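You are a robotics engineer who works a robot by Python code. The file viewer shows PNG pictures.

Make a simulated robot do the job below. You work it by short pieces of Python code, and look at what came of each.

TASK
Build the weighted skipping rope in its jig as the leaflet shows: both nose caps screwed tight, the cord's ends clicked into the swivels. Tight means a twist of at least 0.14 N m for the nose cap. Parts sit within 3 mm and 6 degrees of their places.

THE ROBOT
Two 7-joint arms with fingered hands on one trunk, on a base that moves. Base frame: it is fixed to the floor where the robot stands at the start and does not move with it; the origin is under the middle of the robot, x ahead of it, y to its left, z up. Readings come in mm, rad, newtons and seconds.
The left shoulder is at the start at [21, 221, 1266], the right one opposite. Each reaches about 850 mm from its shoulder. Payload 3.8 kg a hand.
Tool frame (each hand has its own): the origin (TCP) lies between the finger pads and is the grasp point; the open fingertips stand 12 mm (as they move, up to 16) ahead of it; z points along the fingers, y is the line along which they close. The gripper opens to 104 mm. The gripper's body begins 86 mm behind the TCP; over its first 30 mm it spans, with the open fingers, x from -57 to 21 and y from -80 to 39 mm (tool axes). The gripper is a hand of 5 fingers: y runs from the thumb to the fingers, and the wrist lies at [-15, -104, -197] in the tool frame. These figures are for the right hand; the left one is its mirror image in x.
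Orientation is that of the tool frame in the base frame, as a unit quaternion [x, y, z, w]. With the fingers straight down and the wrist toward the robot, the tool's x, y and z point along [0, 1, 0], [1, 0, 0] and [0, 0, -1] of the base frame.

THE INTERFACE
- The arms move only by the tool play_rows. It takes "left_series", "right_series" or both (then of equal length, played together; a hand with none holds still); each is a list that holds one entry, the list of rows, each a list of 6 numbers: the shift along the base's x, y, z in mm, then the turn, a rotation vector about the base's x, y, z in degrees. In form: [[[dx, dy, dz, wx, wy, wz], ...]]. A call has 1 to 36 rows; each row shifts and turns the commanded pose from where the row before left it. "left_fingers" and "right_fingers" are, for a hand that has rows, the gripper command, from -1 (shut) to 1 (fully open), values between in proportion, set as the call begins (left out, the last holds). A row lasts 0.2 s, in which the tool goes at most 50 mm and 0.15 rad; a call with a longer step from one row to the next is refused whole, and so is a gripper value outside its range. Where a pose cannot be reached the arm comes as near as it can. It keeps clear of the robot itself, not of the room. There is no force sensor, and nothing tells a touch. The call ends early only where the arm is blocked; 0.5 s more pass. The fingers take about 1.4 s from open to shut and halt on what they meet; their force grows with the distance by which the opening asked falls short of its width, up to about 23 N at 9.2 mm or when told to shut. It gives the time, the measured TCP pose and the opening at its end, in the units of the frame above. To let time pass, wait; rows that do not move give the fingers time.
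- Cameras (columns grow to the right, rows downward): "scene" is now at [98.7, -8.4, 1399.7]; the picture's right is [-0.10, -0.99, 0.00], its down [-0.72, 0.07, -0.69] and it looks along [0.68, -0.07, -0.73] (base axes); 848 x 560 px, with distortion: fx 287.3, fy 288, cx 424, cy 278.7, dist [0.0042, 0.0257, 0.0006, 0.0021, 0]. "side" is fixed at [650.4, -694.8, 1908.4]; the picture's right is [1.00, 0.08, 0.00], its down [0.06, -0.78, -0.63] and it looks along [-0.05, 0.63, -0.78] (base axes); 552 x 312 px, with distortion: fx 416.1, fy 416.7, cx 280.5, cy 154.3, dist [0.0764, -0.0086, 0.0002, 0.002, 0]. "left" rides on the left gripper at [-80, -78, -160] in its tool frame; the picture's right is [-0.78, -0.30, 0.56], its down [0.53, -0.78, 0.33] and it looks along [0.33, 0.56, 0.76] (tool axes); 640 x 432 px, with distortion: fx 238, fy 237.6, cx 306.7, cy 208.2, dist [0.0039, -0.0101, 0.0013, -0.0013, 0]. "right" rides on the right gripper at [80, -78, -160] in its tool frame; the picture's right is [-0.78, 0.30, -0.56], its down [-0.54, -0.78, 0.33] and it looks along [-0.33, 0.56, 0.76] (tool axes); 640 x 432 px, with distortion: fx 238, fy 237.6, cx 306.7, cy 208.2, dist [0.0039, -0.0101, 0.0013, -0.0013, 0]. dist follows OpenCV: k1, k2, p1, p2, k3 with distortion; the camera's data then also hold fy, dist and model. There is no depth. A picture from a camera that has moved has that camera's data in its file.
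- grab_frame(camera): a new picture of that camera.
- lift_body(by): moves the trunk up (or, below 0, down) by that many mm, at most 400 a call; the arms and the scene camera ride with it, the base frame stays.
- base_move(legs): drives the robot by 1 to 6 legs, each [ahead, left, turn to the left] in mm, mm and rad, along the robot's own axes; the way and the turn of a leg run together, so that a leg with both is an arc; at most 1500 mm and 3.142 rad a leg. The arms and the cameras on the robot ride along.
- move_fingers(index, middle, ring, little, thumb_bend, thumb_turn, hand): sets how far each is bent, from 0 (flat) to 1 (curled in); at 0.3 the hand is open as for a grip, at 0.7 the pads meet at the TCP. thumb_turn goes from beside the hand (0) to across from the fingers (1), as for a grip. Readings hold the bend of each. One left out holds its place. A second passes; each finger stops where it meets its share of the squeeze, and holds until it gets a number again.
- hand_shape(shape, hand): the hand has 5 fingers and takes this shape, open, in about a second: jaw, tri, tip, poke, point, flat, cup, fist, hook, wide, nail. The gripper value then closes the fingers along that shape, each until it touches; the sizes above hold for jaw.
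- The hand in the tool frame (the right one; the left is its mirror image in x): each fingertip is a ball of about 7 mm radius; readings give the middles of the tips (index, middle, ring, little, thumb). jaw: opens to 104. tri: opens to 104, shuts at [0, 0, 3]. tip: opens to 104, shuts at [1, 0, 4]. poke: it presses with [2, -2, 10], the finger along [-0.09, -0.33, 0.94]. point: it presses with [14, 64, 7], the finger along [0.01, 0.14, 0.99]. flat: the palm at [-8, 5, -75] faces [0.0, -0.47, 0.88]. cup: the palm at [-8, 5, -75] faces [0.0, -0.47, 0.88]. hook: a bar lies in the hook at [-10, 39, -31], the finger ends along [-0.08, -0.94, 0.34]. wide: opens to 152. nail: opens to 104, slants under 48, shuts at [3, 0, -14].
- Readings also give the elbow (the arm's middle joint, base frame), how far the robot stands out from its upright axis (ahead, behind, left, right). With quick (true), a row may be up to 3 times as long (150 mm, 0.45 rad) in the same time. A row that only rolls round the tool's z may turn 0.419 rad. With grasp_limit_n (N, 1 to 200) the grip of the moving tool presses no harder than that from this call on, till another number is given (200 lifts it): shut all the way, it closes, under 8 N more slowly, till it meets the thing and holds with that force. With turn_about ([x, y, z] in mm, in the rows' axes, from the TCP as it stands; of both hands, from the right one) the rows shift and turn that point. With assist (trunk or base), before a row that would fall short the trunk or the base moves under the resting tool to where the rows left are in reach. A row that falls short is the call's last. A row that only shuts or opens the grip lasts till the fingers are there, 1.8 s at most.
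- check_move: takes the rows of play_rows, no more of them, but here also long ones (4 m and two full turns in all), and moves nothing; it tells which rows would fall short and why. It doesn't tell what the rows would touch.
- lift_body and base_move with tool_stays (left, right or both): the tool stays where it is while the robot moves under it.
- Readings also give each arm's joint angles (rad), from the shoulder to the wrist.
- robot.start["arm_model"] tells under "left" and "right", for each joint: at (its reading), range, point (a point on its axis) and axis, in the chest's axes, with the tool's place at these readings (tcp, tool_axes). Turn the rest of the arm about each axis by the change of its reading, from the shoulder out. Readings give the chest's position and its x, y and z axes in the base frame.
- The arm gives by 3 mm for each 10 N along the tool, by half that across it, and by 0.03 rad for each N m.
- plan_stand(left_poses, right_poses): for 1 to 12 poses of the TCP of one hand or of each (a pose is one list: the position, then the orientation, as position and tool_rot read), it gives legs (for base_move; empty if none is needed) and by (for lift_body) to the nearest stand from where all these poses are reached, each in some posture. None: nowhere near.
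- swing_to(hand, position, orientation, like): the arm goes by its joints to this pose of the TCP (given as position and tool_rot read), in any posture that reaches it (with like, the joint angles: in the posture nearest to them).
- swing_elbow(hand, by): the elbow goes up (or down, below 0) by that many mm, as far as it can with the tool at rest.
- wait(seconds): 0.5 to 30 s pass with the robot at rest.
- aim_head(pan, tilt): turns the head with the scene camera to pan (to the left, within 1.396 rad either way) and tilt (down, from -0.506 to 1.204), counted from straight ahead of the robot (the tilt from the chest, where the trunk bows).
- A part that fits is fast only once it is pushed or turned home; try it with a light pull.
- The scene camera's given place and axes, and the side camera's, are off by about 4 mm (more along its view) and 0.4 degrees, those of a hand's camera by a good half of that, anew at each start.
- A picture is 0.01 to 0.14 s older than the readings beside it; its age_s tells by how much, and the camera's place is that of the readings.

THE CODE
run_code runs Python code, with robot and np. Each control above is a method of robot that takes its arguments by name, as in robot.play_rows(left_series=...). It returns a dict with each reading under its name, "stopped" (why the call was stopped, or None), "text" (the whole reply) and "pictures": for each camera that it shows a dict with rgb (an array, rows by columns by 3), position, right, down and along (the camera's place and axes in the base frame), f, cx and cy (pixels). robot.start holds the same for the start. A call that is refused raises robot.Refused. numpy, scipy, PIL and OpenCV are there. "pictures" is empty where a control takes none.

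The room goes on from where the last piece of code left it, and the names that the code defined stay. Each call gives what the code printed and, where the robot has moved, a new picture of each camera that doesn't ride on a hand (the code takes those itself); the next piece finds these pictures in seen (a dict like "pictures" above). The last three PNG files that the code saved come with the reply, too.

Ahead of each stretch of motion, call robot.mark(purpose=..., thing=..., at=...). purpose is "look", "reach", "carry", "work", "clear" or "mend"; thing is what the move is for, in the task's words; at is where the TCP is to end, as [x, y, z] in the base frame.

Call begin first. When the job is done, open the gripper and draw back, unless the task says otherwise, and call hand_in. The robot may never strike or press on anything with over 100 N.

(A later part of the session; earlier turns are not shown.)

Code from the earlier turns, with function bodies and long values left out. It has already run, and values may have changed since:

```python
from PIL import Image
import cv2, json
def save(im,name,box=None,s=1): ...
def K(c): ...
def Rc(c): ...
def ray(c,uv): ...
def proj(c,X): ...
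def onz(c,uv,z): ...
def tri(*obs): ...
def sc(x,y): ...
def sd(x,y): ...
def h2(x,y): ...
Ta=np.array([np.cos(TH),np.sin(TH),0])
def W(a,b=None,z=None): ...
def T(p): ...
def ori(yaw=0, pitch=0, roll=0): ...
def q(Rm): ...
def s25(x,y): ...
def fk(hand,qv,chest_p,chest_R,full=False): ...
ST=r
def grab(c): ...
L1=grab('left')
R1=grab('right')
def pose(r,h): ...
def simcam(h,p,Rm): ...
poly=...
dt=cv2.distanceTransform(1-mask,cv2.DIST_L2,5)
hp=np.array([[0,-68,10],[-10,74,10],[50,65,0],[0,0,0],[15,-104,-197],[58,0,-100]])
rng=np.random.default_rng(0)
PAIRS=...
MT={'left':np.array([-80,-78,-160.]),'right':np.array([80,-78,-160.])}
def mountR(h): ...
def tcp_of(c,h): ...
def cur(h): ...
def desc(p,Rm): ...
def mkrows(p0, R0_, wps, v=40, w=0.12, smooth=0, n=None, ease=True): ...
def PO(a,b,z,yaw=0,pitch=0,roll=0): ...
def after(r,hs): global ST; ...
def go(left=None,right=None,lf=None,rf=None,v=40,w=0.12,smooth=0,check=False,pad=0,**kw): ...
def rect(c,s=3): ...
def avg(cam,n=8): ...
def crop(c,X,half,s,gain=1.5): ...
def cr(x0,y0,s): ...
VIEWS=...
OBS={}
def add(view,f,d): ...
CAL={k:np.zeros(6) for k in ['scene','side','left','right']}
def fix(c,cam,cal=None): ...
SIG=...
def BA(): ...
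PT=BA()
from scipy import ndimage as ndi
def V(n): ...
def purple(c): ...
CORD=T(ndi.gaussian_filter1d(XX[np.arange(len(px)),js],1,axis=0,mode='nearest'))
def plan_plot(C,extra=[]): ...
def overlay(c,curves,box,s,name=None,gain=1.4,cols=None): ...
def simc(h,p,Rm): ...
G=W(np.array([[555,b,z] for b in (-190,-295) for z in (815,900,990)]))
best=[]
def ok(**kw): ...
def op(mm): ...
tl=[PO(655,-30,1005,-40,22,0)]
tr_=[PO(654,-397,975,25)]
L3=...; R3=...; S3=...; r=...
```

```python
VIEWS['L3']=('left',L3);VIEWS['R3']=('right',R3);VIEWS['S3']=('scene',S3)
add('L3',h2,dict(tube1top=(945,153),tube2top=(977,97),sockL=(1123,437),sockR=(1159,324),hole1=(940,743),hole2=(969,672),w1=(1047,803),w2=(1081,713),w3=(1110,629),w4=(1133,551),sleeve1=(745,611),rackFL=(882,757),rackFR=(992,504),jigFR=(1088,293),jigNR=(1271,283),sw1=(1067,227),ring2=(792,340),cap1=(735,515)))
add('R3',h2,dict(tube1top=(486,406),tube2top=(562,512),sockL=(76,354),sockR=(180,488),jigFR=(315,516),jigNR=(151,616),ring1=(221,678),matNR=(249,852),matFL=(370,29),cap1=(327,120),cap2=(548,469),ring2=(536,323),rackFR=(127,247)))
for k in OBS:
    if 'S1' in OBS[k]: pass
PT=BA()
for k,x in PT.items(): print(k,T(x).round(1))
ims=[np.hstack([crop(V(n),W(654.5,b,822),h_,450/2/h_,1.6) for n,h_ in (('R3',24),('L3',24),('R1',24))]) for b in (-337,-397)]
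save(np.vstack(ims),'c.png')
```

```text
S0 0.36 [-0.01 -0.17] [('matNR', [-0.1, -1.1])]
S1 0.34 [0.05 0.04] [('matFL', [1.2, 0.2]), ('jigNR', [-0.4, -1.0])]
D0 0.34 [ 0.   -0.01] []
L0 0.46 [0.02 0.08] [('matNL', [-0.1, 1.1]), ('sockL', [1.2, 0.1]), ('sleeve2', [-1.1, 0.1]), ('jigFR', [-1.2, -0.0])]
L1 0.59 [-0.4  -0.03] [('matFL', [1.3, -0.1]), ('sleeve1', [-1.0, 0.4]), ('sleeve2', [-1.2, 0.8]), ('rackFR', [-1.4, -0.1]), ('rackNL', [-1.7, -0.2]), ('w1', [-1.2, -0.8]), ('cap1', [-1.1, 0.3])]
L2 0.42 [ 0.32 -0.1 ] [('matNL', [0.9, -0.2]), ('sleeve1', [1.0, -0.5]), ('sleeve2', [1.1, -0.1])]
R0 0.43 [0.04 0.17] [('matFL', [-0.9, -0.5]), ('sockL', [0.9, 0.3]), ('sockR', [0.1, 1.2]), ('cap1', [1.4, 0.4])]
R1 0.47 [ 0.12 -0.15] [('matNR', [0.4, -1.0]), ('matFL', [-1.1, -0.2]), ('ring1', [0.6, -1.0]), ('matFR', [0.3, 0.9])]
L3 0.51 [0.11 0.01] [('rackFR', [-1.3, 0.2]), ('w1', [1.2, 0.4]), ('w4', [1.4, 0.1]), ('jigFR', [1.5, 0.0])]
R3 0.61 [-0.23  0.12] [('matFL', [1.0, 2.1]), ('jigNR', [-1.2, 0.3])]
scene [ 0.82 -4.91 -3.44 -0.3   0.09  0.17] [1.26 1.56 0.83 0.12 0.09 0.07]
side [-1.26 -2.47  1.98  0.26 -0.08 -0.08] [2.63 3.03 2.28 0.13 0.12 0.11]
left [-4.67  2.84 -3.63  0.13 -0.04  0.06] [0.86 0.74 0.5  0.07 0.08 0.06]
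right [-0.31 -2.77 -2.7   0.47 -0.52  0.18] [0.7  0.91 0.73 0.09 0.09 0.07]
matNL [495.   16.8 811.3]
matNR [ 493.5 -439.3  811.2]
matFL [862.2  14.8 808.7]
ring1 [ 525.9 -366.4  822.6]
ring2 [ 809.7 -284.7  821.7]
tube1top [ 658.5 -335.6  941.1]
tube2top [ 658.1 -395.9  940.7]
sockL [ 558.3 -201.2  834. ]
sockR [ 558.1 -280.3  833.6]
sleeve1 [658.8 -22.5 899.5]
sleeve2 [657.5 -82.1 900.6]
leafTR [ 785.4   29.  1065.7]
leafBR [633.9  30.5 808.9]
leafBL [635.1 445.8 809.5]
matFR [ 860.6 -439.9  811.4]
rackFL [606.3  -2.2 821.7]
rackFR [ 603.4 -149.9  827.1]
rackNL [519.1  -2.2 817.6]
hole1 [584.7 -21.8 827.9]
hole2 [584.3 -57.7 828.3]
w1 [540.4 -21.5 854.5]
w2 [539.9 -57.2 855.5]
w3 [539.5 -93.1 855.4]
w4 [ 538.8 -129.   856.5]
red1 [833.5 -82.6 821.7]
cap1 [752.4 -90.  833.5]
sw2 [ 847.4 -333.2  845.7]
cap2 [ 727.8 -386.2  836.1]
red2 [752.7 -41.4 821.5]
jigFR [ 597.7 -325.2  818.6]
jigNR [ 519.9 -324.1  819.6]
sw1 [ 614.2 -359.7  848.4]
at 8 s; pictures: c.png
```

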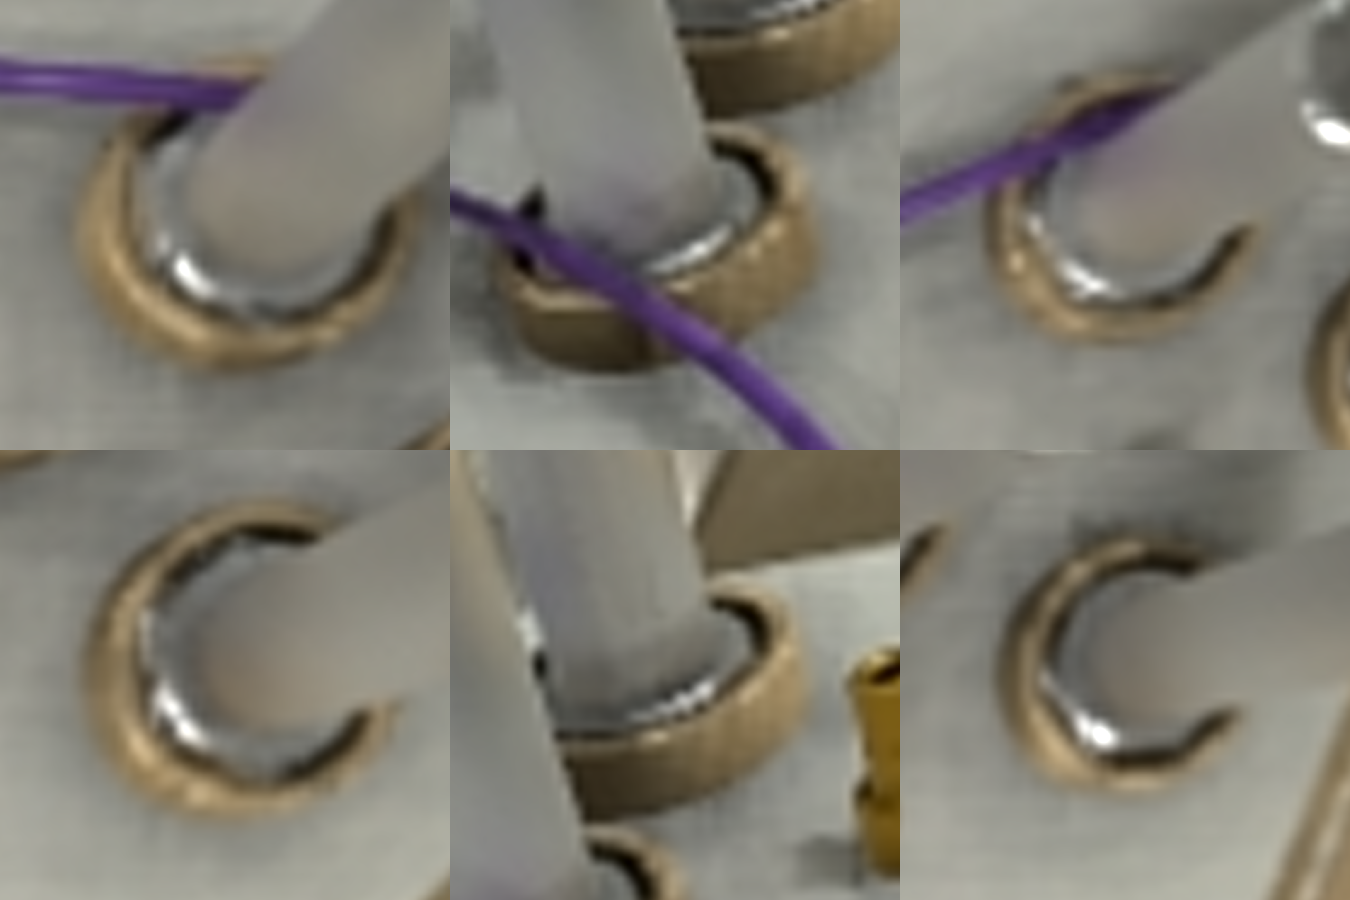

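```python
def pj(c,X):
    Y=(X-c['position'])@np.array([c['right'],c['down'],c['along']]).T
    x=Y[:,0]/Y[:,2];y=Y[:,1]/Y[:,2];r2=x*x+y*y;k1,k2,p1,p2,k3=c['dist']
    g=1+k1*r2+k2*r2*r2
    return np.c_[c['f']*(x*g+2*p1*x*y+p2*(r2+2*x*x))+c['cx'],c['fy']*(y*g+p1*(r2+2*y*y)+2*p2*x*y)+c['cy']]
PR={};PS={}
def par(k,v,s=None):
    PR[k]=float(v)
    if s: PS[k]=(float(v),s)
def setxy(n,src=None):
    x=T(PT[src or n]);par(n+'a',x[0]);par(n+'b',x[1])
for n in ['sockL','sockR','hole1','hole2','w1','w2','w3','w4','ring1','ring2','sleeve1','sleeve2','red1','red2','cap1','cap2','sw1','sw2']: setxy(n)
setxy('core1','tube1top');setxy('core2','tube2top')
for k,v in dict(zm=811,zj=819,zs=834,rs=26.5,hs=16.5,ang=0,jl=-157,jr=-324.6,jf=597.5,jn=520,zr=828,kl=-2,kr=-150,kf=604,rh=8,zw=855.5,rw=7,zring=822,ro=16,ri=12,zsl=900,rsl=16,rsi=12.3,zc=941,rc=11,zred=822,rred=6.8,ml=16,mr=-440,mf=861).items(): par(k,v)
# primitive: (kind, group, function of params)
def circ(n,z,r,mode='all'): return ('circ',n,lambda p:(p[n+'a'],p[n+'b'],p[z],p[r]),mode)
def side(n,z0,z1,r): return ('side',n,lambda p:(p[n+'a'],p[n+'b'],p[z0],p[z1],p[r]),None)
def rot2(p,a,b,c0=(558,-240)):
    t=np.radians(p['ang']);da,db=a-c0[0],b-c0[1];return c0[0]+da*np.cos(t)-db*np.sin(t),c0[1]+da*np.sin(t)+db*np.cos(t)
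def seg(n,A,B,z,out):
    g=lambda p,v:p[v] if isinstance(v,str) else v
    return ('seg',n,lambda p:(np.array([*rot2(p,g(p,A[0]),g(p,A[1])),p[z]]),np.array([*rot2(p,g(p,B[0]),g(p,B[1])),p[z]])),out)
def hexe(n,i,z='zs',h='hs',ang='ang'):
    def f(p):
        R_=p[h]/np.cos(np.pi/6);t=np.radians(p[ang]+60*i+np.array([0,60]))
        return [np.array([p[n+'a']+R_*np.cos(x),p[n+'b']+R_*np.sin(x),p[z]]) for x in t]
    return ('seg',n,f,None)
def cyl(n,z0,z1,r): return [circ(n,z1,r,'far'),circ(n,z0,r,'near'),side(n,z0,z1,r)]
PRIM={}
for n in ('sockL','sockR'): PRIM[n]=[circ(n,'zs','rs')]+[hexe(n,i) for i in range(6)]
PRIM['jig']=[seg('jig',('jf','jl'),('jf','jr'),'zj',(1,0)),seg('jig',('jn','jl'),('jn','jr'),'zj',(-1,0)),seg('jig',('jn','jr'),('jf','jr'),'zj',(0,-1))]
PRIM['rack']=[seg('rack',('kf','kl'),('kf','kr'),'zr',(1,0)),seg('rack',(525,'kl'),('kf','kl'),'zr',(0,1)),seg('rack',(525,'kr'),('kf','kr'),'zr',(0,-1)),circ('hole1','zr','rh'),circ('hole2','zr','rh')]
PRIM['mat']=[seg('mat',('mf',10),('mf',-435),'zm',(1,0)),seg('mat',(500,'ml'),(850,'ml'),'zm',(0,1))]
for n in ('w1','w2','w3','w4'): PRIM[n]=[circ(n,'zw','rw','far'),side(n,'zr','zw','rw')]
for n in ('ring1','ring2'): PRIM[n]=cyl(n,'zm','zring','ro')+[circ(n,'zring','ri','near')]
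for n in ('sleeve1','sleeve2'): PRIM[n]=cyl(n,'zm','zsl','rsl')+[circ(n,'zsl','rsi')]
for n in ('core1','core2'): PRIM[n]=[circ(n,'zc','rc','far'),side(n,'zs','zc','rc')]
for n in ('red1','red2'): PRIM[n]=cyl(n,'zm','zred','rred')
def occluders(p,names):
    o=[]
    for n in names:
        sp={'w':('zr','zw','rw'),'sleeve':('zm','zsl','rsl'),'core':('zm','zc','rc'),'ring':('zm','zring','ro'),'sock':('zj','zs','rs')}.get(n[:-1])
        if sp: o.append((n,p[n+'a'],p[n+'b'],p[sp[0]],p[sp[1]],p[sp[2]]+2))
    return o
def sample(pr,p,t):
    k=pr[0];g=pr[2](p)
    if k=='circ': return np.c_[g[0]+g[3]*np.cos(t),g[1]+g[3]*np.sin(t),np.full(len(t),g[2])]
    if k=='side':
        X=np.c_[g[0]+g[4]*np.cos(t[:,0]),g[1]+g[4]*np.sin(t[:,0]),g[2]+(g[3]-g[2])*t[:,1]]
        if pr[3]: X[:,:2]+=pr[3](p,X[:,2])
        return X
    return g[0]+(g[1]-g[0])*t[:,None]
def edges(c,uv,nr,rng_):
    o=np.arange(-rng_-1,rng_+1.01,.25);tg=np.c_[-nr[:,1],nr[:,0]]
    img=c.setdefault('_sp',[ndi.spline_filter(c['rgb'][...,k].astype(float)) for k in range(3)]) if '_sp' not in c else c['_sp']
    Q=uv[:,None,None]+o[None,:,None,None]*nr[:,None,None]+np.array([-.7,0,.7])[None,None,:,None]*tg[:,None,None]
    v=np.stack([ndi.map_coordinates(img[k],[Q[...,1],Q[...,0]],order=3,prefilter=False,mode='nearest') for k in range(3)],-1).mean(2)
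    g=np.linalg.norm(v[:,4:]-v[:,:-4],axis=-1);oo=o[2:-2]
    pk=(g[:,1:-1]>=g[:,:-2])&(g[:,1:-1]>=g[:,2:])
    sc_=g[:,1:-1]*pk*np.exp(-.5*(oo[1:-1]/rng_*1.3)**2);j=sc_.argmax(1)+1;i=np.arange(len(j))
    a,b,d=g[i,j-1],g[i,j],g[i,j+1];off=oo[j]+.25*.5*(a-d)/np.minimum(a-2*b+d,-1e-6)
    return off,b*(sc_.max(1)>0)
HM={'left':dt<4}
def vismask(n):
    cam,c=VIEWS[n];m=ndi.binary_dilation(ndi.gaussian_filter(purple(c),.6)>.06,iterations=2)
    if cam in('left','right'):
        hm=np.zeros((432,640),np.uint8)
        if cam=='left': cv2.fillPoly(hm,[poly],1)
        else: cv2.fillPoly(hm,[(np.array([(1280,520),(1040,530),(880,385),(760,320),(612,375),(690,440),(690,470),(610,575),(545,610),(520,690),(780,595),(910,864),(1280,864)])/2).astype(np.int32)],1)
        m|=ndi.binary_dilation(hm,iterations=3)
    return m
VM={}
def collect(n,c,prims,p,rng_,occ):
    if n not in VM: VM[n]=vismask(n)
    raw=VIEWS[n][1]
    if '_sp' not in raw: raw['_sp']=[ndi.spline_filter(raw['rgb'][...,k].astype(float)) for k in range(3)]
    o=T(c['position']);out=[]
    for pr in prims:
        k=pr[0];g=pr[2](p)
        if k=='circ':
            N=int(np.clip(2*np.pi*g[3]*c['f']/np.linalg.norm(o-g[:3])/2,12,60));t=np.linspace(0,2*np.pi,N,endpoint=False)
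            X=sample(pr,p,t);d=(o-X)[:,:2];fc=(d[:,0]*np.cos(t)+d[:,1]*np.sin(t))/np.linalg.norm(d,axis=1)
            if pr[3]=='far': t=t[fc<-.15]
            if pr[3]=='near': t=t[fc>.15]
            t2=t+.01
        elif k=='side':
            d=o[:2]-g[:2];D=np.linalg.norm(d)
            if D<g[4]*2: continue
            t0=np.arctan2(d[1],d[0]);dl=np.arccos(g[4]/D);N=int(np.clip((g[3]-g[2])/4,2,20))
            t=np.array([(t0+s*dl,u) for s in (-1,1) for u in np.linspace(.15,.85,N)]);t2=t+[0,.01]
        else:
            if pr[3] is not None and (o[:2]-g[0][:2])@pr[3]>0: continue
            t=np.linspace(.15,.85,int(np.clip(np.linalg.norm(g[1]-g[0])/3,4,25)));t2=t+.01
        if len(t)==0: continue
        X=sample(pr,p,t);uv=pj(c,W(X));tg=pj(c,W(sample(pr,p,t2)))-uv;nr=np.c_[-tg[:,1],tg[:,0]]/np.linalg.norm(tg,axis=1)[:,None]
        H,Wd=raw['rgb'].shape[:2];m=(uv[:,0]>5)&(uv[:,0]<Wd-6)&(uv[:,1]>5)&(uv[:,1]<H-6)&((W(X)-c['position'])@c['along']>.4*np.linalg.norm(o-X,axis=1))
        m[m]&=~VM[n][uv[m,1].round().astype(int),uv[m,0].round().astype(int)]
        for (nn,a,b,z0,z1,r_) in occ:
            if nn==pr[1]: continue
            d=o-X;lo=np.clip((z0-X[:,2])/d[:,2],0,1);hi=np.clip((z1-X[:,2])/d[:,2],0,1)
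            s=np.clip(((np.array([a,b])-X[:,:2])*d[:,:2]).sum(1)/(d[:,:2]**2).sum(1),lo,hi)
            m&=~((np.linalg.norm(X[:,:2]+s[:,None]*d[:,:2]-[a,b],axis=1)<r_)&(hi>lo+1e-3))
        if not m.any(): continue
        off,stg=edges(raw,uv[m],nr[m],rng_);k2=stg>7
        if k2.sum()<2: continue
        out.append((pr,t[m][k2],(uv[m]+off[:,None]*nr[m])[k2],nr[m][k2],np.clip(stg[k2]/30,.3,1)))
    return out
for cam in CAL:
    for i in range(6): PR['%s%d'%(cam,i)]=CAL[cam][i];PS['%s%d'%(cam,i)]=(0,SIG[cam][i])
    par(cam+'f',0,1e-3)
def addview(n,sg=(.4,.06)):
    for i in range(6): par('%s_%d'%(n,i),0,sg[i//3])
for n in VIEWS: addview(n)
for k in ('base0','base1'): par(k,0,1e-3)
par('base2',0,1e-4)
def camp(n,p):
    cam,c=VIEWS[n];d=np.array([p['%s%d'%(cam,i)]+p.get('%s_%d'%(n,i),0) for i in range(6)])
    if '_M' not in c: c['_M']=Rc(c)
    M=c['_M'];o=dict(c);o['position']=np.array(c['position'])+M.T@d[:3];M2=cv2.Rodrigues(np.radians(d[3:]))[0]@M
    if n in('S0','L0','R0'):
        Rz=cv2.Rodrigues(np.array([0,0,np.radians(p['base2'])]))[0];o['position']=Rz@o['position']+[p['base0'],p['base1'],0];M2=M2@Rz.T
    o['right'],o['down'],o['along']=M2;o['f']=c['f']*(1+p[cam+'f']/100);o['fy']=c['fy']*(1+p[cam+'f']/100);return o
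USE={n:list(PRIM) for n in VIEWS};USE['S1']=[]
class Rec(dict):
    def __init__(s,*a): dict.__init__(s,*a);s.used=set()
    def __getitem__(s,k): s.used.add(k);return dict.__getitem__(s,k)
    def get(s,k,d=None): s.used.add(k);return dict.get(s,k,d)
def fit(views=None,free=None,rngs=(2.5,2,1.5,1.2),verbose=True,sig=.6):
    global MEAS,SD
    views=views or [n for n in VIEWS if USE.get(n)]
    for rg in rngs:
        MEAS={n:collect(n,camp(n,PR),[x for g in USE[n] for x in PRIM[g]],PR,rg,occluders(PR,USE[n])+OCC.get(n,[])) for n in views}
        for it in range(3):
            blocks=[]
            for n in views:
                rc_=Rec(PR);c=camp(n,rc_);ck=[k for k in rc_.used if k in PR and (free is None or k in free)]
                cp_={k:camp(n,{**PR,k:PR[k]+1e-3}) for k in ck}
                for pr,t,m,nr,w in MEAS[n]:
                    rp=Rec(PR);X=W(sample(pr,rp,t));e=((pj(c,X)-m)*nr).sum(1);J={}
                    for k in ck: J[k]=(((pj(cp_[k],X)-m)*nr).sum(1)-e)/1e-3
                    for k in rp.used:
                        if free is None or k in free:
                            PR[k]+=1e-3;J[k]=J.get(k,0)+(((pj(c,W(sample(pr,PR,t)))-m)*nr).sum(1)-e)/1e-3;PR[k]-=1e-3
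                    blocks.append((n,pr,e,J,w))
            keys=sorted({k for b in blocks for k in b[3]});ix={k:i for i,k in enumerate(keys)}
            H=np.eye(len(keys))*1e-3;g=np.zeros(len(keys))
            for n,pr,e,J,w in blocks:
                if not J: continue
                ww=w**2/(1+(e/.4)**2)/sig**2;ii=[ix[k] for k in J];Jm=np.array(list(J.values())).T
                H[np.ix_(ii,ii)]+=Jm.T@(Jm*ww[:,None]);g[ii]+=Jm.T@(ww*e)
            for k in keys:
                if k in PS: H[ix[k],ix[k]]+=1/PS[k][1]**2;g[ix[k]]+=(PR[k]-PS[k][0])/PS[k][1]**2
            d=np.linalg.solve(H,-g)
            for k in keys: PR[k]+=d[ix[k]]
    SD=dict(zip(keys,np.sqrt(np.diag(np.linalg.inv(H)))))
    for cam in CAL: CAL[cam]=np.array([PR['%s%d'%(cam,i)] for i in range(6)])
    if verbose:
        for n in views:
            e=np.concatenate([b[2] for b in blocks if b[0]==n] or [[0]]);print(n,len(e),'mad',np.median(np.abs(e)).round(2),np.round([PR.get('%s_%d'%(n,i),0) for i in range(6)],2))
        if free is None:
            for cam in CAL: print(cam,CAL[cam].round(2),round(PR[cam+'f'],2))
        print(', '.join('%s %.1f(%.1f)'%(k,PR[k],SD[k]) for k in keys if '_' not in k and k[:-1] not in CAL))
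OCC={}
def show(n,box,s,name,gain=1.4):
    c=camp(n,PR);a=overlay(c,[W(sample(pr,PR,t)) for pr,t,m,nr,w in MEAS[n]],box,s,None,gain)
    for pr,t,m,nr,w in MEAS[n]:
        for p in (m+.5-box[:2])*s-.5: cv2.circle(a,(int(round(p[0])),int(round(p[1]))),1,(255,0,0),-1)
    if name: Image.fromarray(a).save(name)
    return a
fit()
show('L3',(340,30,640,432),3.5,'l.png');show('R3',(0,0,320,380),3.5,'r.png');
```

```text
S0 602 mad 0.16 [ 0.02 -0.02 -0.02 -0.02 -0.01 -0.01]
D0 489 mad 0.17 [ 0.01  0.02  0.03  0.01 -0.   -0.  ]
L0 490 mad 0.15 [-0.25  0.28 -0.04 -0.    0.03  0.  ]
L1 449 mad 0.12 [ 0.28 -0.22  0.66 -0.02 -0.   -0.  ]
L2 241 mad 0.21 [ 0.27  0.08 -0.34 -0.03 -0.06  0.03]
R0 599 mad 0.16 [ 0.27 -0.12 -0.04 -0.   -0.02  0.01]
R1 400 mad 0.17 [ 0.32  0.03 -0.03 -0.04 -0.02  0.02]
L3 640 mad 0.17 [-0.44  0.04 -0.33  0.04  0.04 -0.02]
R3 448 mad 0.15 [-0.51  0.1   0.11  0.05  0.02 -0.03]
S3 580 mad 0.14 [ 0.02 -0.04  0.01  0.    0.01  0.02]
scene [ 2.14 -3.52 -1.21 -0.45  0.14  0.15] -0.0
side [ 0.33  0.85  4.79  0.16 -0.06 -0.05] 0.0
left [-2.52  3.37 -1.97 -0.09  0.02  0.09] -0.0
right [ 1.52  0.17  1.35  0.08 -0.14 -0.01] -0.0
ang -0.2(0.1), base0 -0.0(0.0), base1 0.0(0.0), base2 0.0(0.0), core1a 659.6(0.7), core1b -337.2(0.8), core2a 659.4(0.7), core2b -396.9(0.9), hole1a 585.9(0.6), hole1b -22.9(0.6), hole2a 585.8(0.6), hole2b -58.8(0.6), hs 15.5(0.0), jf 600.0(0.6), jl -157.8(31.6), jn 520.4(0.6), jr -326.4(0.8), kf 605.1(0.7), kl -3.0(0.6), kr -150.5(0.6), mf 860.8(0.9), ml 15.5(0.6), rc 11.0(0.1), red1a 832.4(0.8), red1b -83.3(0.7), red2a 751.6(0.7), red2b -42.3(0.7), rh 7.7(0.1), ri 9.5(0.2), ring1a 527.3(0.7), ring1b -367.5(0.8), ring2a 810.1(0.9), ring2b -285.4(0.8), ro 15.5(0.1), rred 6.9(0.1), rs 23.7(0.1), rsi 13.3(0.1), rsl 15.9(0.1), rw 6.4(0.1), sleeve1a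 660.9(0.6), sleeve1b -23.1(0.6), sleeve2a 660.5(0.6), sleeve2b -82.9(0.6), sockLa 560.1(0.6), sockLb -202.2(0.6), sockRa 560.0(0.6), sockRb -282.0(0.7), w1a 541.1(0.6), w1b -22.3(0.6), w2a 541.1(0.6), w2b -58.3(0.6), w3a 540.9(0.6), w3b -93.6(0.6), w4a 541.1(0.6), w4b -130.2(0.6), zc 936.4(1.2), zj 817.6(1.3), zm 812.6(1.3), zr 826.3(1.3), zred 823.6(1.3), zring 817.7(1.3), zs 832.3(1.3), zsl 899.1(1.2), zw 853.9(1.3)
at 8 s; pictures: l.png, r.png
```

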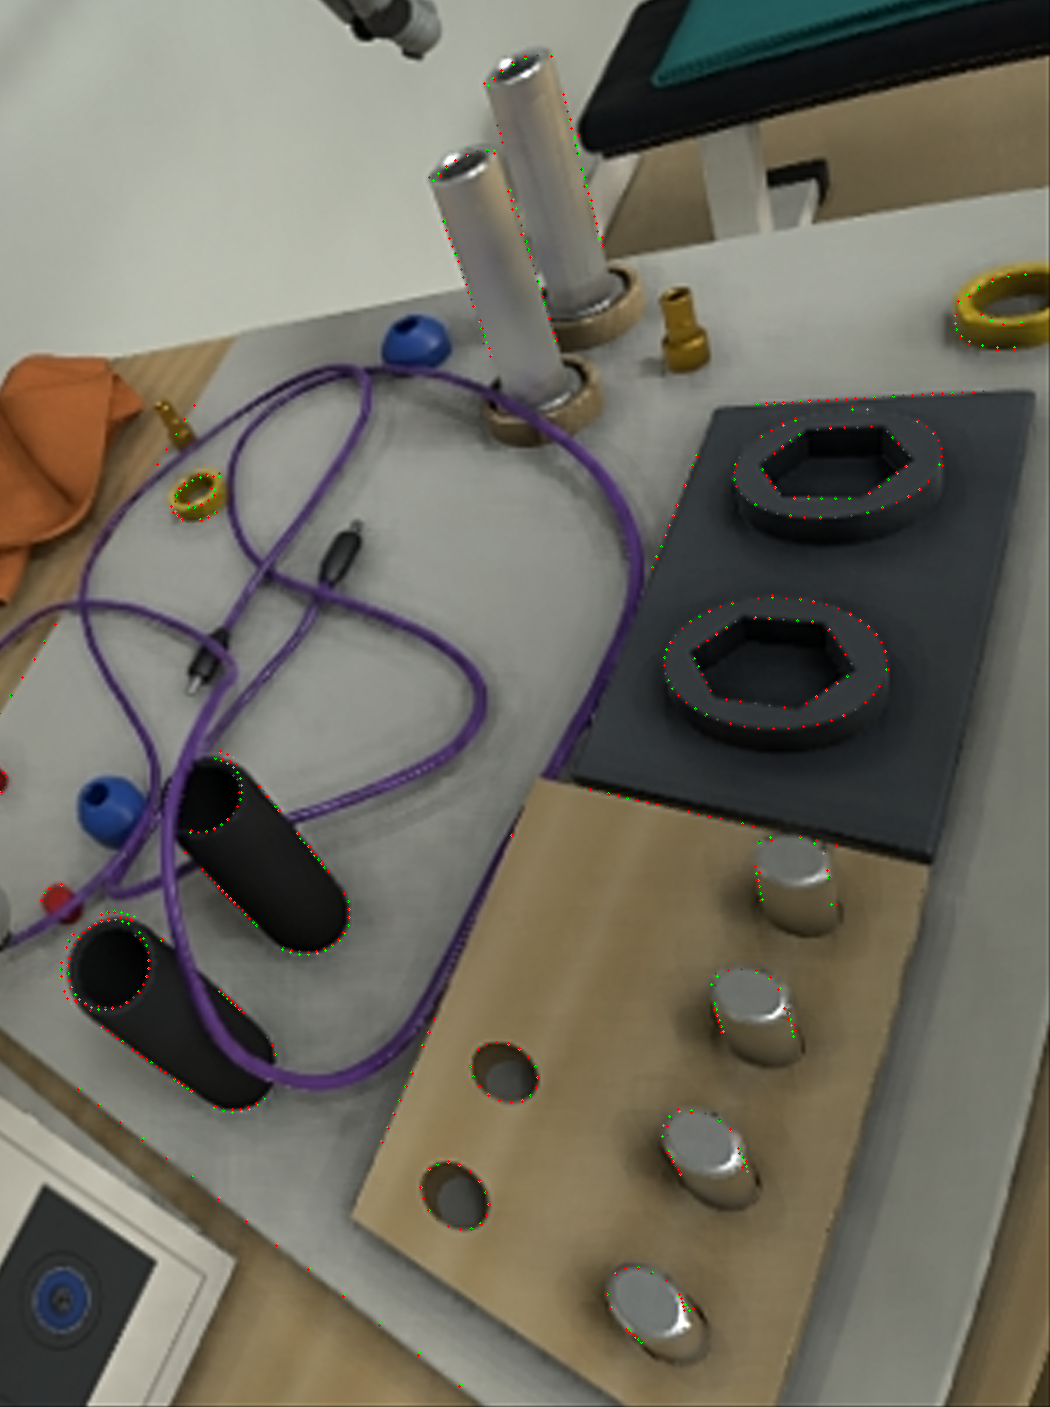

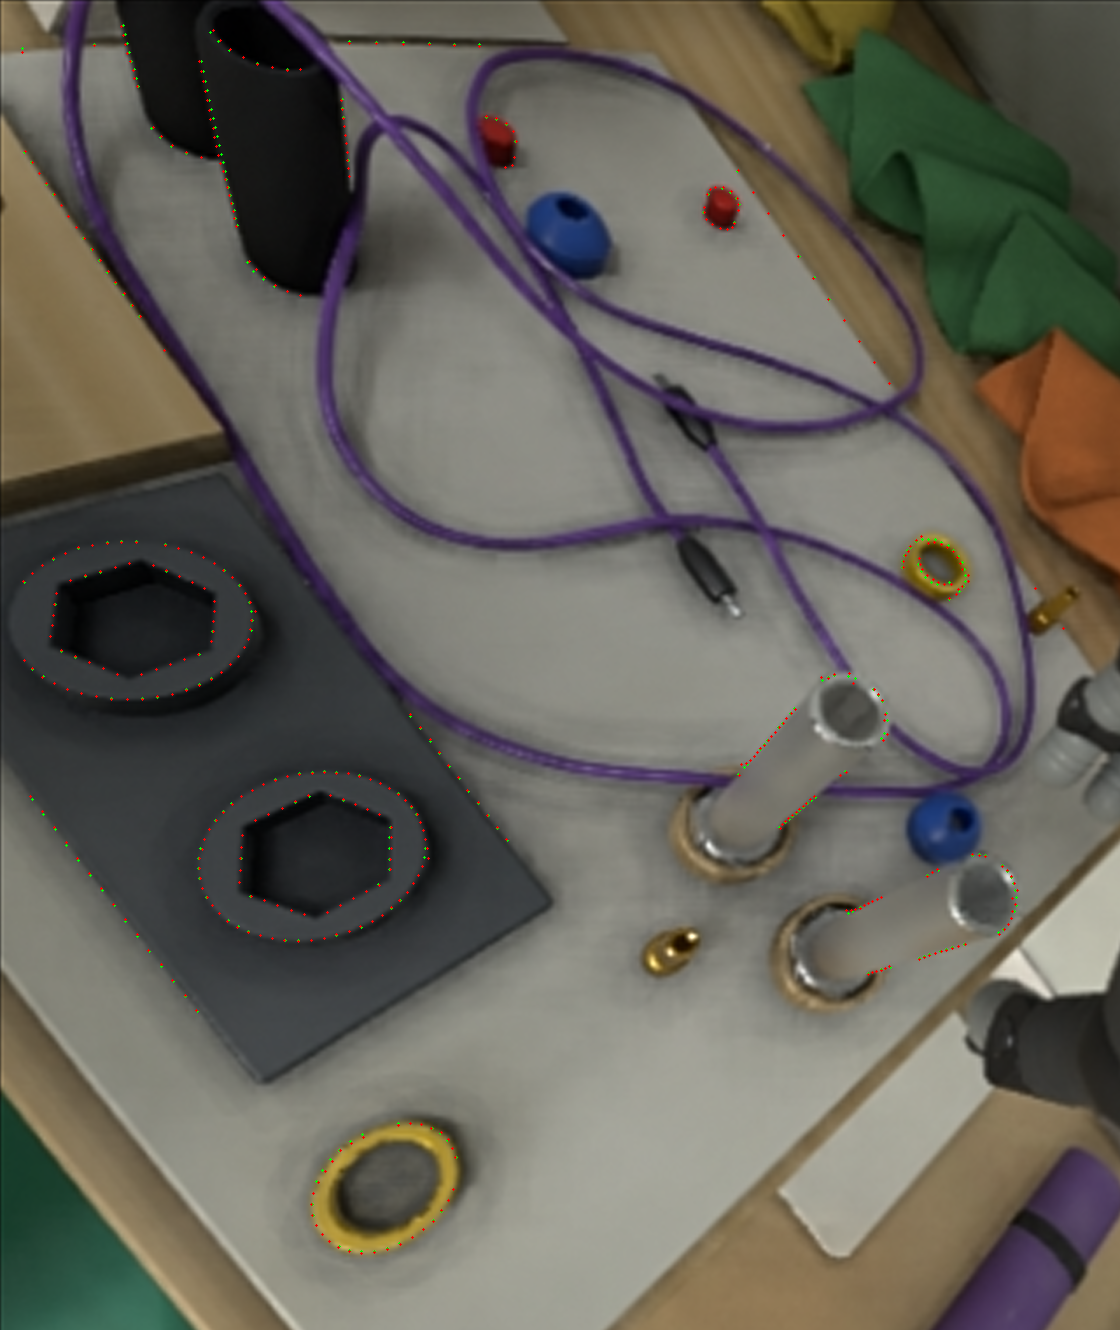

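```python
for k,v in dict(zring0=812,zsl0=812,zred0=811,zsli=900,zring=820,zringi=821,ri=11.5).items(): par(k,v)
for n in ('ring1','ring2'): PRIM[n]=cyl(n,'zring0','zring','ro')
for n in ('sleeve1','sleeve2'): PRIM[n]=cyl(n,'zsl0','zsl','rsl')+[circ(n,'zsli','rsi')]
for n in ('red1','red2'): PRIM[n]=cyl(n,'zred0','zred','rred')
PR['zm']=810
fit()
def topview(c,a,b,z,half,s,gain=1.5):
    g=(np.arange(int(2*half*s))+.5)/s-half;u,v=np.meshgrid(g,g)
    X=W(np.stack([a-v,b-u,np.full(u.shape,z)],-1).reshape(-1,3));m=pj(c,X).reshape(u.shape+(2,)).astype(np.float32)
    return np.ascontiguousarray(np.clip(cv2.remap(c['rgb'].astype(np.float32),m[...,0],m[...,1],cv2.INTER_CUBIC)*gain,0,255).astype(np.uint8))
def C(n): return camp(n,PR)
ims=[np.hstack([topview(C(n),PR[k+'a'],PR[k+'b'],822,24,6) for n in ('R3','R1','S3','R0','D0')]) for k in ('core1','core2')]
save(np.vstack(ims),'c.png')
```

```text
S0 589 mad 0.13 [ 0.05 -0.06 -0.06 -0.01 -0.   -0.02]
D0 480 mad 0.15 [-0.01 -0.01  0.02  0.01 -0.   -0.  ]
L0 482 mad 0.14 [-0.22  0.17  0.01 -0.    0.02 -0.  ]
L1 454 mad 0.12 [ 0.22 -0.23  0.58 -0.03  0.01 -0.  ]
L2 248 mad 0.18 [ 0.22  0.16 -0.35 -0.03 -0.05  0.03]
R0 594 mad 0.15 [ 0.19 -0.12 -0.04  0.01 -0.01 -0.  ]
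R1 388 mad 0.15 [ 0.32  0.06  0.02 -0.05 -0.03  0.  ]
L3 657 mad 0.14 [-0.34  0.08 -0.28  0.06  0.02 -0.02]
R3 445 mad 0.14 [-0.43  0.06  0.06  0.06  0.02  0.  ]
S3 568 mad 0.14 [-0.01 -0.01  0.06  0.    0.01  0.03]
scene [ 2.25 -3.86 -1.37 -0.37  0.14  0.16] -0.0
side [-0.34 -0.7   3.2   0.24 -0.07 -0.03] 0.0
left [-2.13  3.24 -1.95 -0.02  0.04  0.04] -0.0
right [ 1.36 -0.1   1.3   0.16 -0.15  0.06] 0.0
ang -0.2(0.1), base0 0.0(0.0), base1 0.0(0.0), base2 0.0(0.0), core1a 659.5(0.7), core1b -337.4(0.8), core2a 659.4(0.7), core2b -397.2(0.9), hole1a 585.6(0.6), hole1b -22.9(0.6), hole2a 585.5(0.6), hole2b -58.8(0.6), hs 15.5(0.0), jf 599.8(0.6), jl -162.6(31.6), jn 520.0(0.6), jr -326.7(0.8), kf 604.8(0.7), kl -2.9(0.6), kr -150.5(0.6), mf 862.8(1.0), ml 16.3(0.6), rc 11.0(0.1), red1a 832.6(0.8), red1b -83.3(0.7), red2a 751.6(0.7), red2b -42.2(0.7), rh 7.7(0.1), ring1a 526.8(0.7), ring1b -368.1(0.8), ring2a 810.3(0.9), ring2b -286.1(0.8), ro 15.5(0.1), rred 6.8(0.2), rs 23.7(0.1), rsi 13.3(0.1), rsl 16.0(0.1), rw 6.4(0.1), sleeve1a 660.5(0.6), sleeve1b -23.1(0.6), sleeve2a 660.1(0.6), sleeve2b -82.8(0.6), sockLa 559.9(0.6), sockLb -202.3(0.6), sockRa 559.7(0.6), sockRb -282.1(0.7), w1a 540.8(0.6), w1b -22.2(0.6), w2a 540.8(0.6), w2b -58.2(0.6), w3a 540.6(0.6), w3b -93.6(0.6), w4a 540.8(0.6), w4b -130.2(0.6), zc 935.3(1.2), zj 816.4(1.3), zm 809.5(1.4), zr 825.6(1.3), zred 822.5(1.4), zred0 811.2(1.4), zring 815.9(1.3), zring0 810.2(1.3), zs 831.5(1.3), zsl 894.0(1.2), zsl0 813.5(1.3), zsli 898.8(1.2), zw 853.4(1.3)
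at 8 s; pictures: c.png
```

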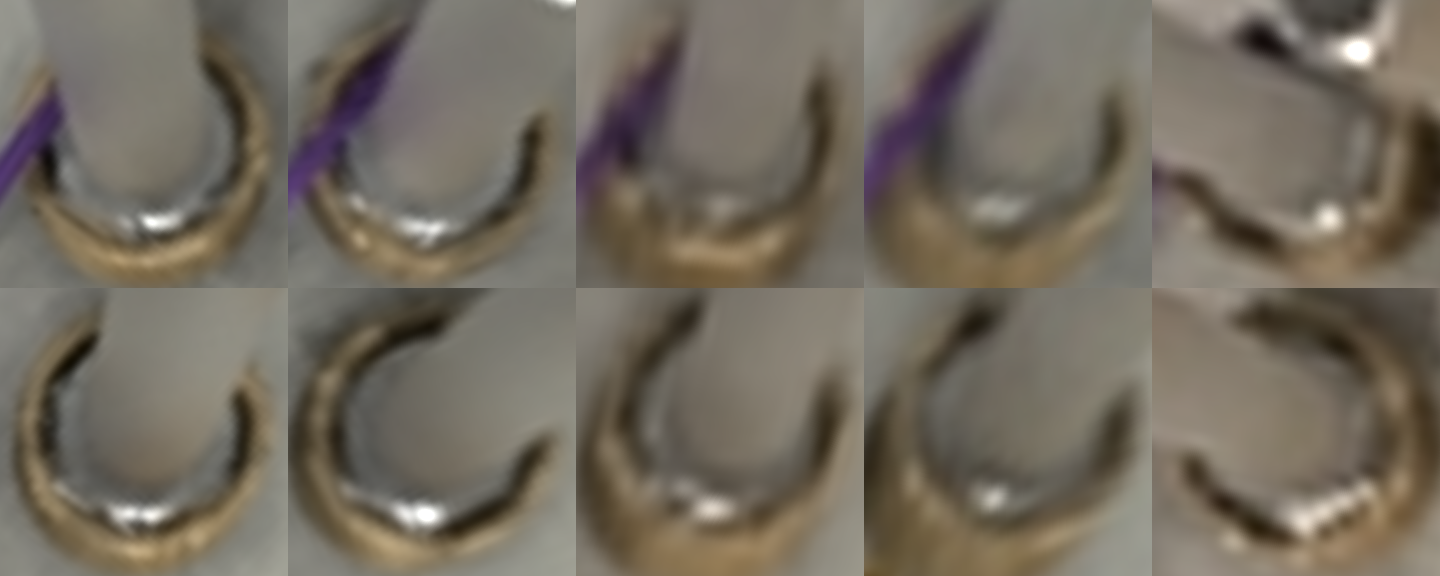

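```python
def grip(h,val,lim=None,n=1):
    kw={h+'_series':[[[0]*6]*n],h+'_fingers':val}
    if lim is not None: kw['grasp_limit_n']=lim
    r=robot.play_rows(**kw);after(r,[h]);print(r[h+'_fingertips']);return r
tg=PO(658.5,-397.6,920,25)
robot.mark(purpose='reach',thing='first handle core',at=tg[0].tolist())
r=go(right=[PO(658.5,-397.6,955,25),tg],v=20)
def snap(name,cam,use=None,n=6):
    cs=[grab(cam) for _ in range(n)];c=dict(cs[-1]);c['rgb']=np.mean([x['rgb'].astype(np.float32) for x in cs],0).astype(np.float32)
    VIEWS[name]=(cam,c);addview(name);USE[name]=use or [];VM.pop(name,None);return c
snap('R4','right',list(PRIM));snap('L4','left')
def ring3(a,b,z,r,n=40): t=np.linspace(0,2*np.pi,n,endpoint=False);return W(np.c_[a+r*np.cos(t),b+r*np.sin(t),np.full(n,z)])
def tips(h):
    p,Rm=cur(h);return np.array(ST[h+'_fingertips'])@Rm.T+p
def ball(c,X,r=7):
    d=X-c['position'];d/=np.linalg.norm(d);u=np.cross(d,[0,0,1]);u/=np.linalg.norm(u);v=np.cross(d,u);t=np.linspace(0,2*np.pi,24,endpoint=False)
    return X+r*(np.cos(t)[:,None]*u+np.sin(t)[:,None]*v)
tp=tips('right');cs=[ring3(PR['core2a'],PR['core2b'],935.5,11)]
a=overlay(C('R4'),cs+[ball(C('R4'),x) for x in tp[[0,1,4]]],(240,180,380,330),5)
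b=overlay(C('L4'),cs+[ball(C('L4'),x) for x in tp[[0,1,4]]],(430,0,570,150),5)
save(np.hstack([a,b]),'c.png')
```

```text
right 3 cam-tcp [ 656.3 -396.2  919.1   25.1   -0.1   -0. ] read [ 657.8 -398.5  921.7   25.    -0.1   -0. ] open 46.0 q [1.08, 1.121, -1.398, 1.943, 0.918, -0.792, 0.555] elbow [ 338. -674. 1193.]
at 9 s; pictures: scene, side, c.png
```

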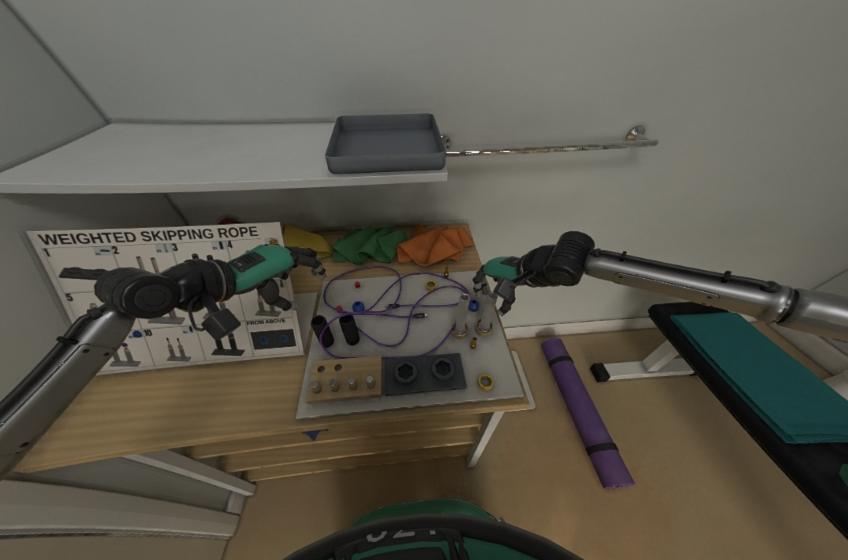

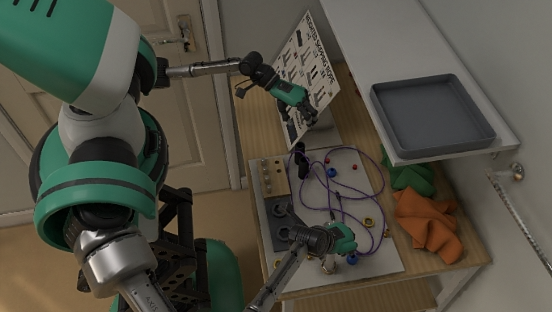

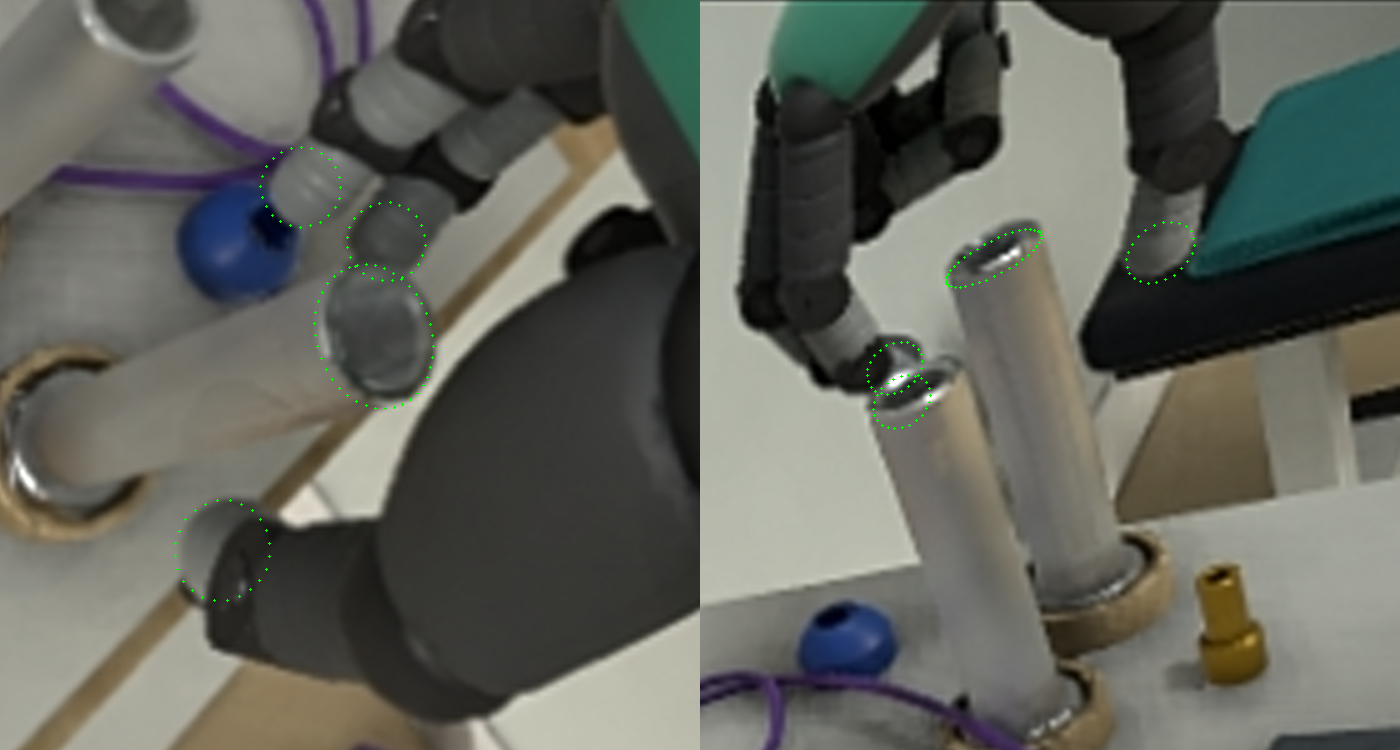

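```python
for n in ('R3','R4'): print(n,desc(*tcp_of(VIEWS[n][1],'right')))
for n in ('L3','L4'): print(n,desc(*tcp_of(VIEWS[n][1],'left')))
print(desc(*cur('right')))
print('fk',desc(*fk('right',ST['right_joint angles'],np.array(ST['chest position']),np.array(ST['chest axes']).T)))
for h in PAIRS:
    print(h,[ (Rm.T@(c['position']-p)).round(1).tolist() for (p,Rm),c in PAIRS[h]])
fit(rngs=(2,1.2))
```

```text
R3 [ 654.9 -398.8  975.4   24.8    0.2    0.1]
R4 [ 656.3 -396.2  919.1   25.1   -0.1   -0. ]
L3 [ 656.   -31.2 1004.4  -40.    22.     0.1]
L4 [ 655.6  -30.8 1004.3  -39.9   22.1    0. ]
[ 656.3 -396.2  919.1   25.1   -0.1   -0. ]
fk [ 657.  -397.5  921.5   25.2   -0.2    0.1]
left [[-81.6, -76.0, -158.5], [-80.9, -77.7, -159.1], [-80.8, -76.8, -159.9], [-80.8, -76.9, -158.0]]
right [[80.4, -78.7, -158.6], [81.5, -79.2, -156.3], [79.7, -77.6, -159.2], [82.6, -78.5, -157.4]]
S0 590 mad 0.14 [ 0.05 -0.08 -0.06 -0.02 -0.01 -0.02]
D0 481 mad 0.15 [-0.01 -0.01  0.02  0.01 -0.   -0.  ]
L0 480 mad 0.14 [-0.23  0.16  0.01 -0.    0.02 -0.  ]
L1 451 mad 0.11 [ 0.23 -0.2   0.58 -0.02  0.01 -0.01]
L2 248 mad 0.18 [ 0.21  0.21 -0.35 -0.03 -0.05  0.02]
R0 595 mad 0.14 [ 0.15 -0.16 -0.08  0.01 -0.    0.02]
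R1 389 mad 0.14 [ 0.21  0.05 -0.07 -0.04 -0.01  0.01]
L3 658 mad 0.14 [-0.33  0.   -0.3   0.05  0.02 -0.01]
R3 446 mad 0.13 [-0.74 -0.03 -0.06  0.07  0.04 -0.  ]
S3 569 mad 0.14 [-0.01  0.01  0.06  0.    0.01  0.02]
R4 374 mad 0.16 [ 0.46  0.15  0.25 -0.02 -0.04 -0.02]
scene [ 2.31 -3.8  -1.36 -0.36  0.13  0.16] -0.0
side [-0.74 -0.71  3.62  0.25 -0.08 -0.04] 0.0
left [-2.03  3.22 -2.11 -0.02  0.02  0.03] -0.0
right [ 1.41  0.32  1.33  0.14 -0.16  0.03] 0.0
ang -0.2(0.1), base0 0.0(0.0), base1 0.0(0.0), base2 0.0(0.0), core1a 659.1(0.6), core1b -337.3(0.7), core2a 659.0(0.7), core2b -397.2(0.8), hole1a 585.4(0.5), hole1b -23.0(0.5), hole2a 585.2(0.5), hole2b -58.9(0.5), hs 15.6(0.0), jf 599.4(0.6), jl -163.6(31.6), jn 519.8(0.6), jr -326.7(0.7), kf 604.6(0.6), kl -3.1(0.5), kr -150.6(0.6), mf 862.3(0.9), ml 16.1(0.6), rc 11.0(0.1), red1a 832.2(0.8), red1b -83.4(0.7), red2a 751.3(0.7), red2b -42.4(0.7), rh 7.7(0.1), ring1a 526.4(0.7), ring1b -368.1(0.8), ring2a 809.7(0.8), ring2b -286.0(0.8), ro 15.5(0.1), rred 6.8(0.1), rs 23.7(0.1), rsi 13.3(0.1), rsl 16.0(0.0), rw 6.4(0.1), sleeve1a 660.2(0.6), sleeve1b -23.3(0.5), sleeve2a 659.7(0.6), sleeve2b -83.0(0.5), sockLa 559.6(0.6), sockLb -202.4(0.6), sockRa 559.4(0.6), sockRb -282.1(0.7), w1a 540.6(0.5), w1b -22.4(0.5), w2a 540.5(0.5), w2b -58.4(0.6), w3a 540.3(0.5), w3b -93.7(0.6), w4a 540.5(0.5), w4b -130.3(0.6), zc 936.0(1.2), zj 816.7(1.2), zm 809.6(1.3), zr 825.7(1.2), zred 822.7(1.3), zred0 811.3(1.3), zring 816.3(1.3), zring0 810.5(1.3), zs 831.6(1.2), zsl 894.2(1.2), zsl0 813.6(1.3), zsli 899.0(1.2), zw 853.5(1.3)
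at 9 s; pictures: none, as the robot has not moved
```

```python
r=go(right=[PO(658.1,-397.6,920,25)],rf=-1,pad=3,grasp_limit_n=15)
print(r['right_fingertips'])
snap('R5','right',[k for k in PRIM if k!='core2']);snap('L5','left')
tp=tips('right');cs=[ring3(PR['core2a'],PR['core2b'],936,11),ring3(PR['core2a'],PR['core2b'],821,17)]
a=overlay(C('R5'),cs+[ball(C('R5'),x) for x in tp[[0,1,4]]],(230,180,370,330),5)
b=overlay(C('L5'),cs+[ball(C('L5'),x) for x in tp[[0,1,4]]],(430,0,570,150),5)
save(np.hstack([a,b]),'c.png')
```

```text
right 4 cam-tcp [ 658.8 -397.5  920.4   25.    -0.1    0. ] read [ 659.8 -398.1  923.    25.    -0.1   -0. ] open 18.0 q [1.084, 1.121, -1.395, 1.937, 0.927, -0.792, 0.548] elbow [ 336. -672. 1193.]
[[8.4, 14.9, 4.1], [-9.6, 15.1, 3.9], [-25.3, -6.9, -54.8], [-36.7, -8.2, -61.9], [-0.5, -18.5, 2.8]]
at 11 s; pictures: scene, side, c.png
```

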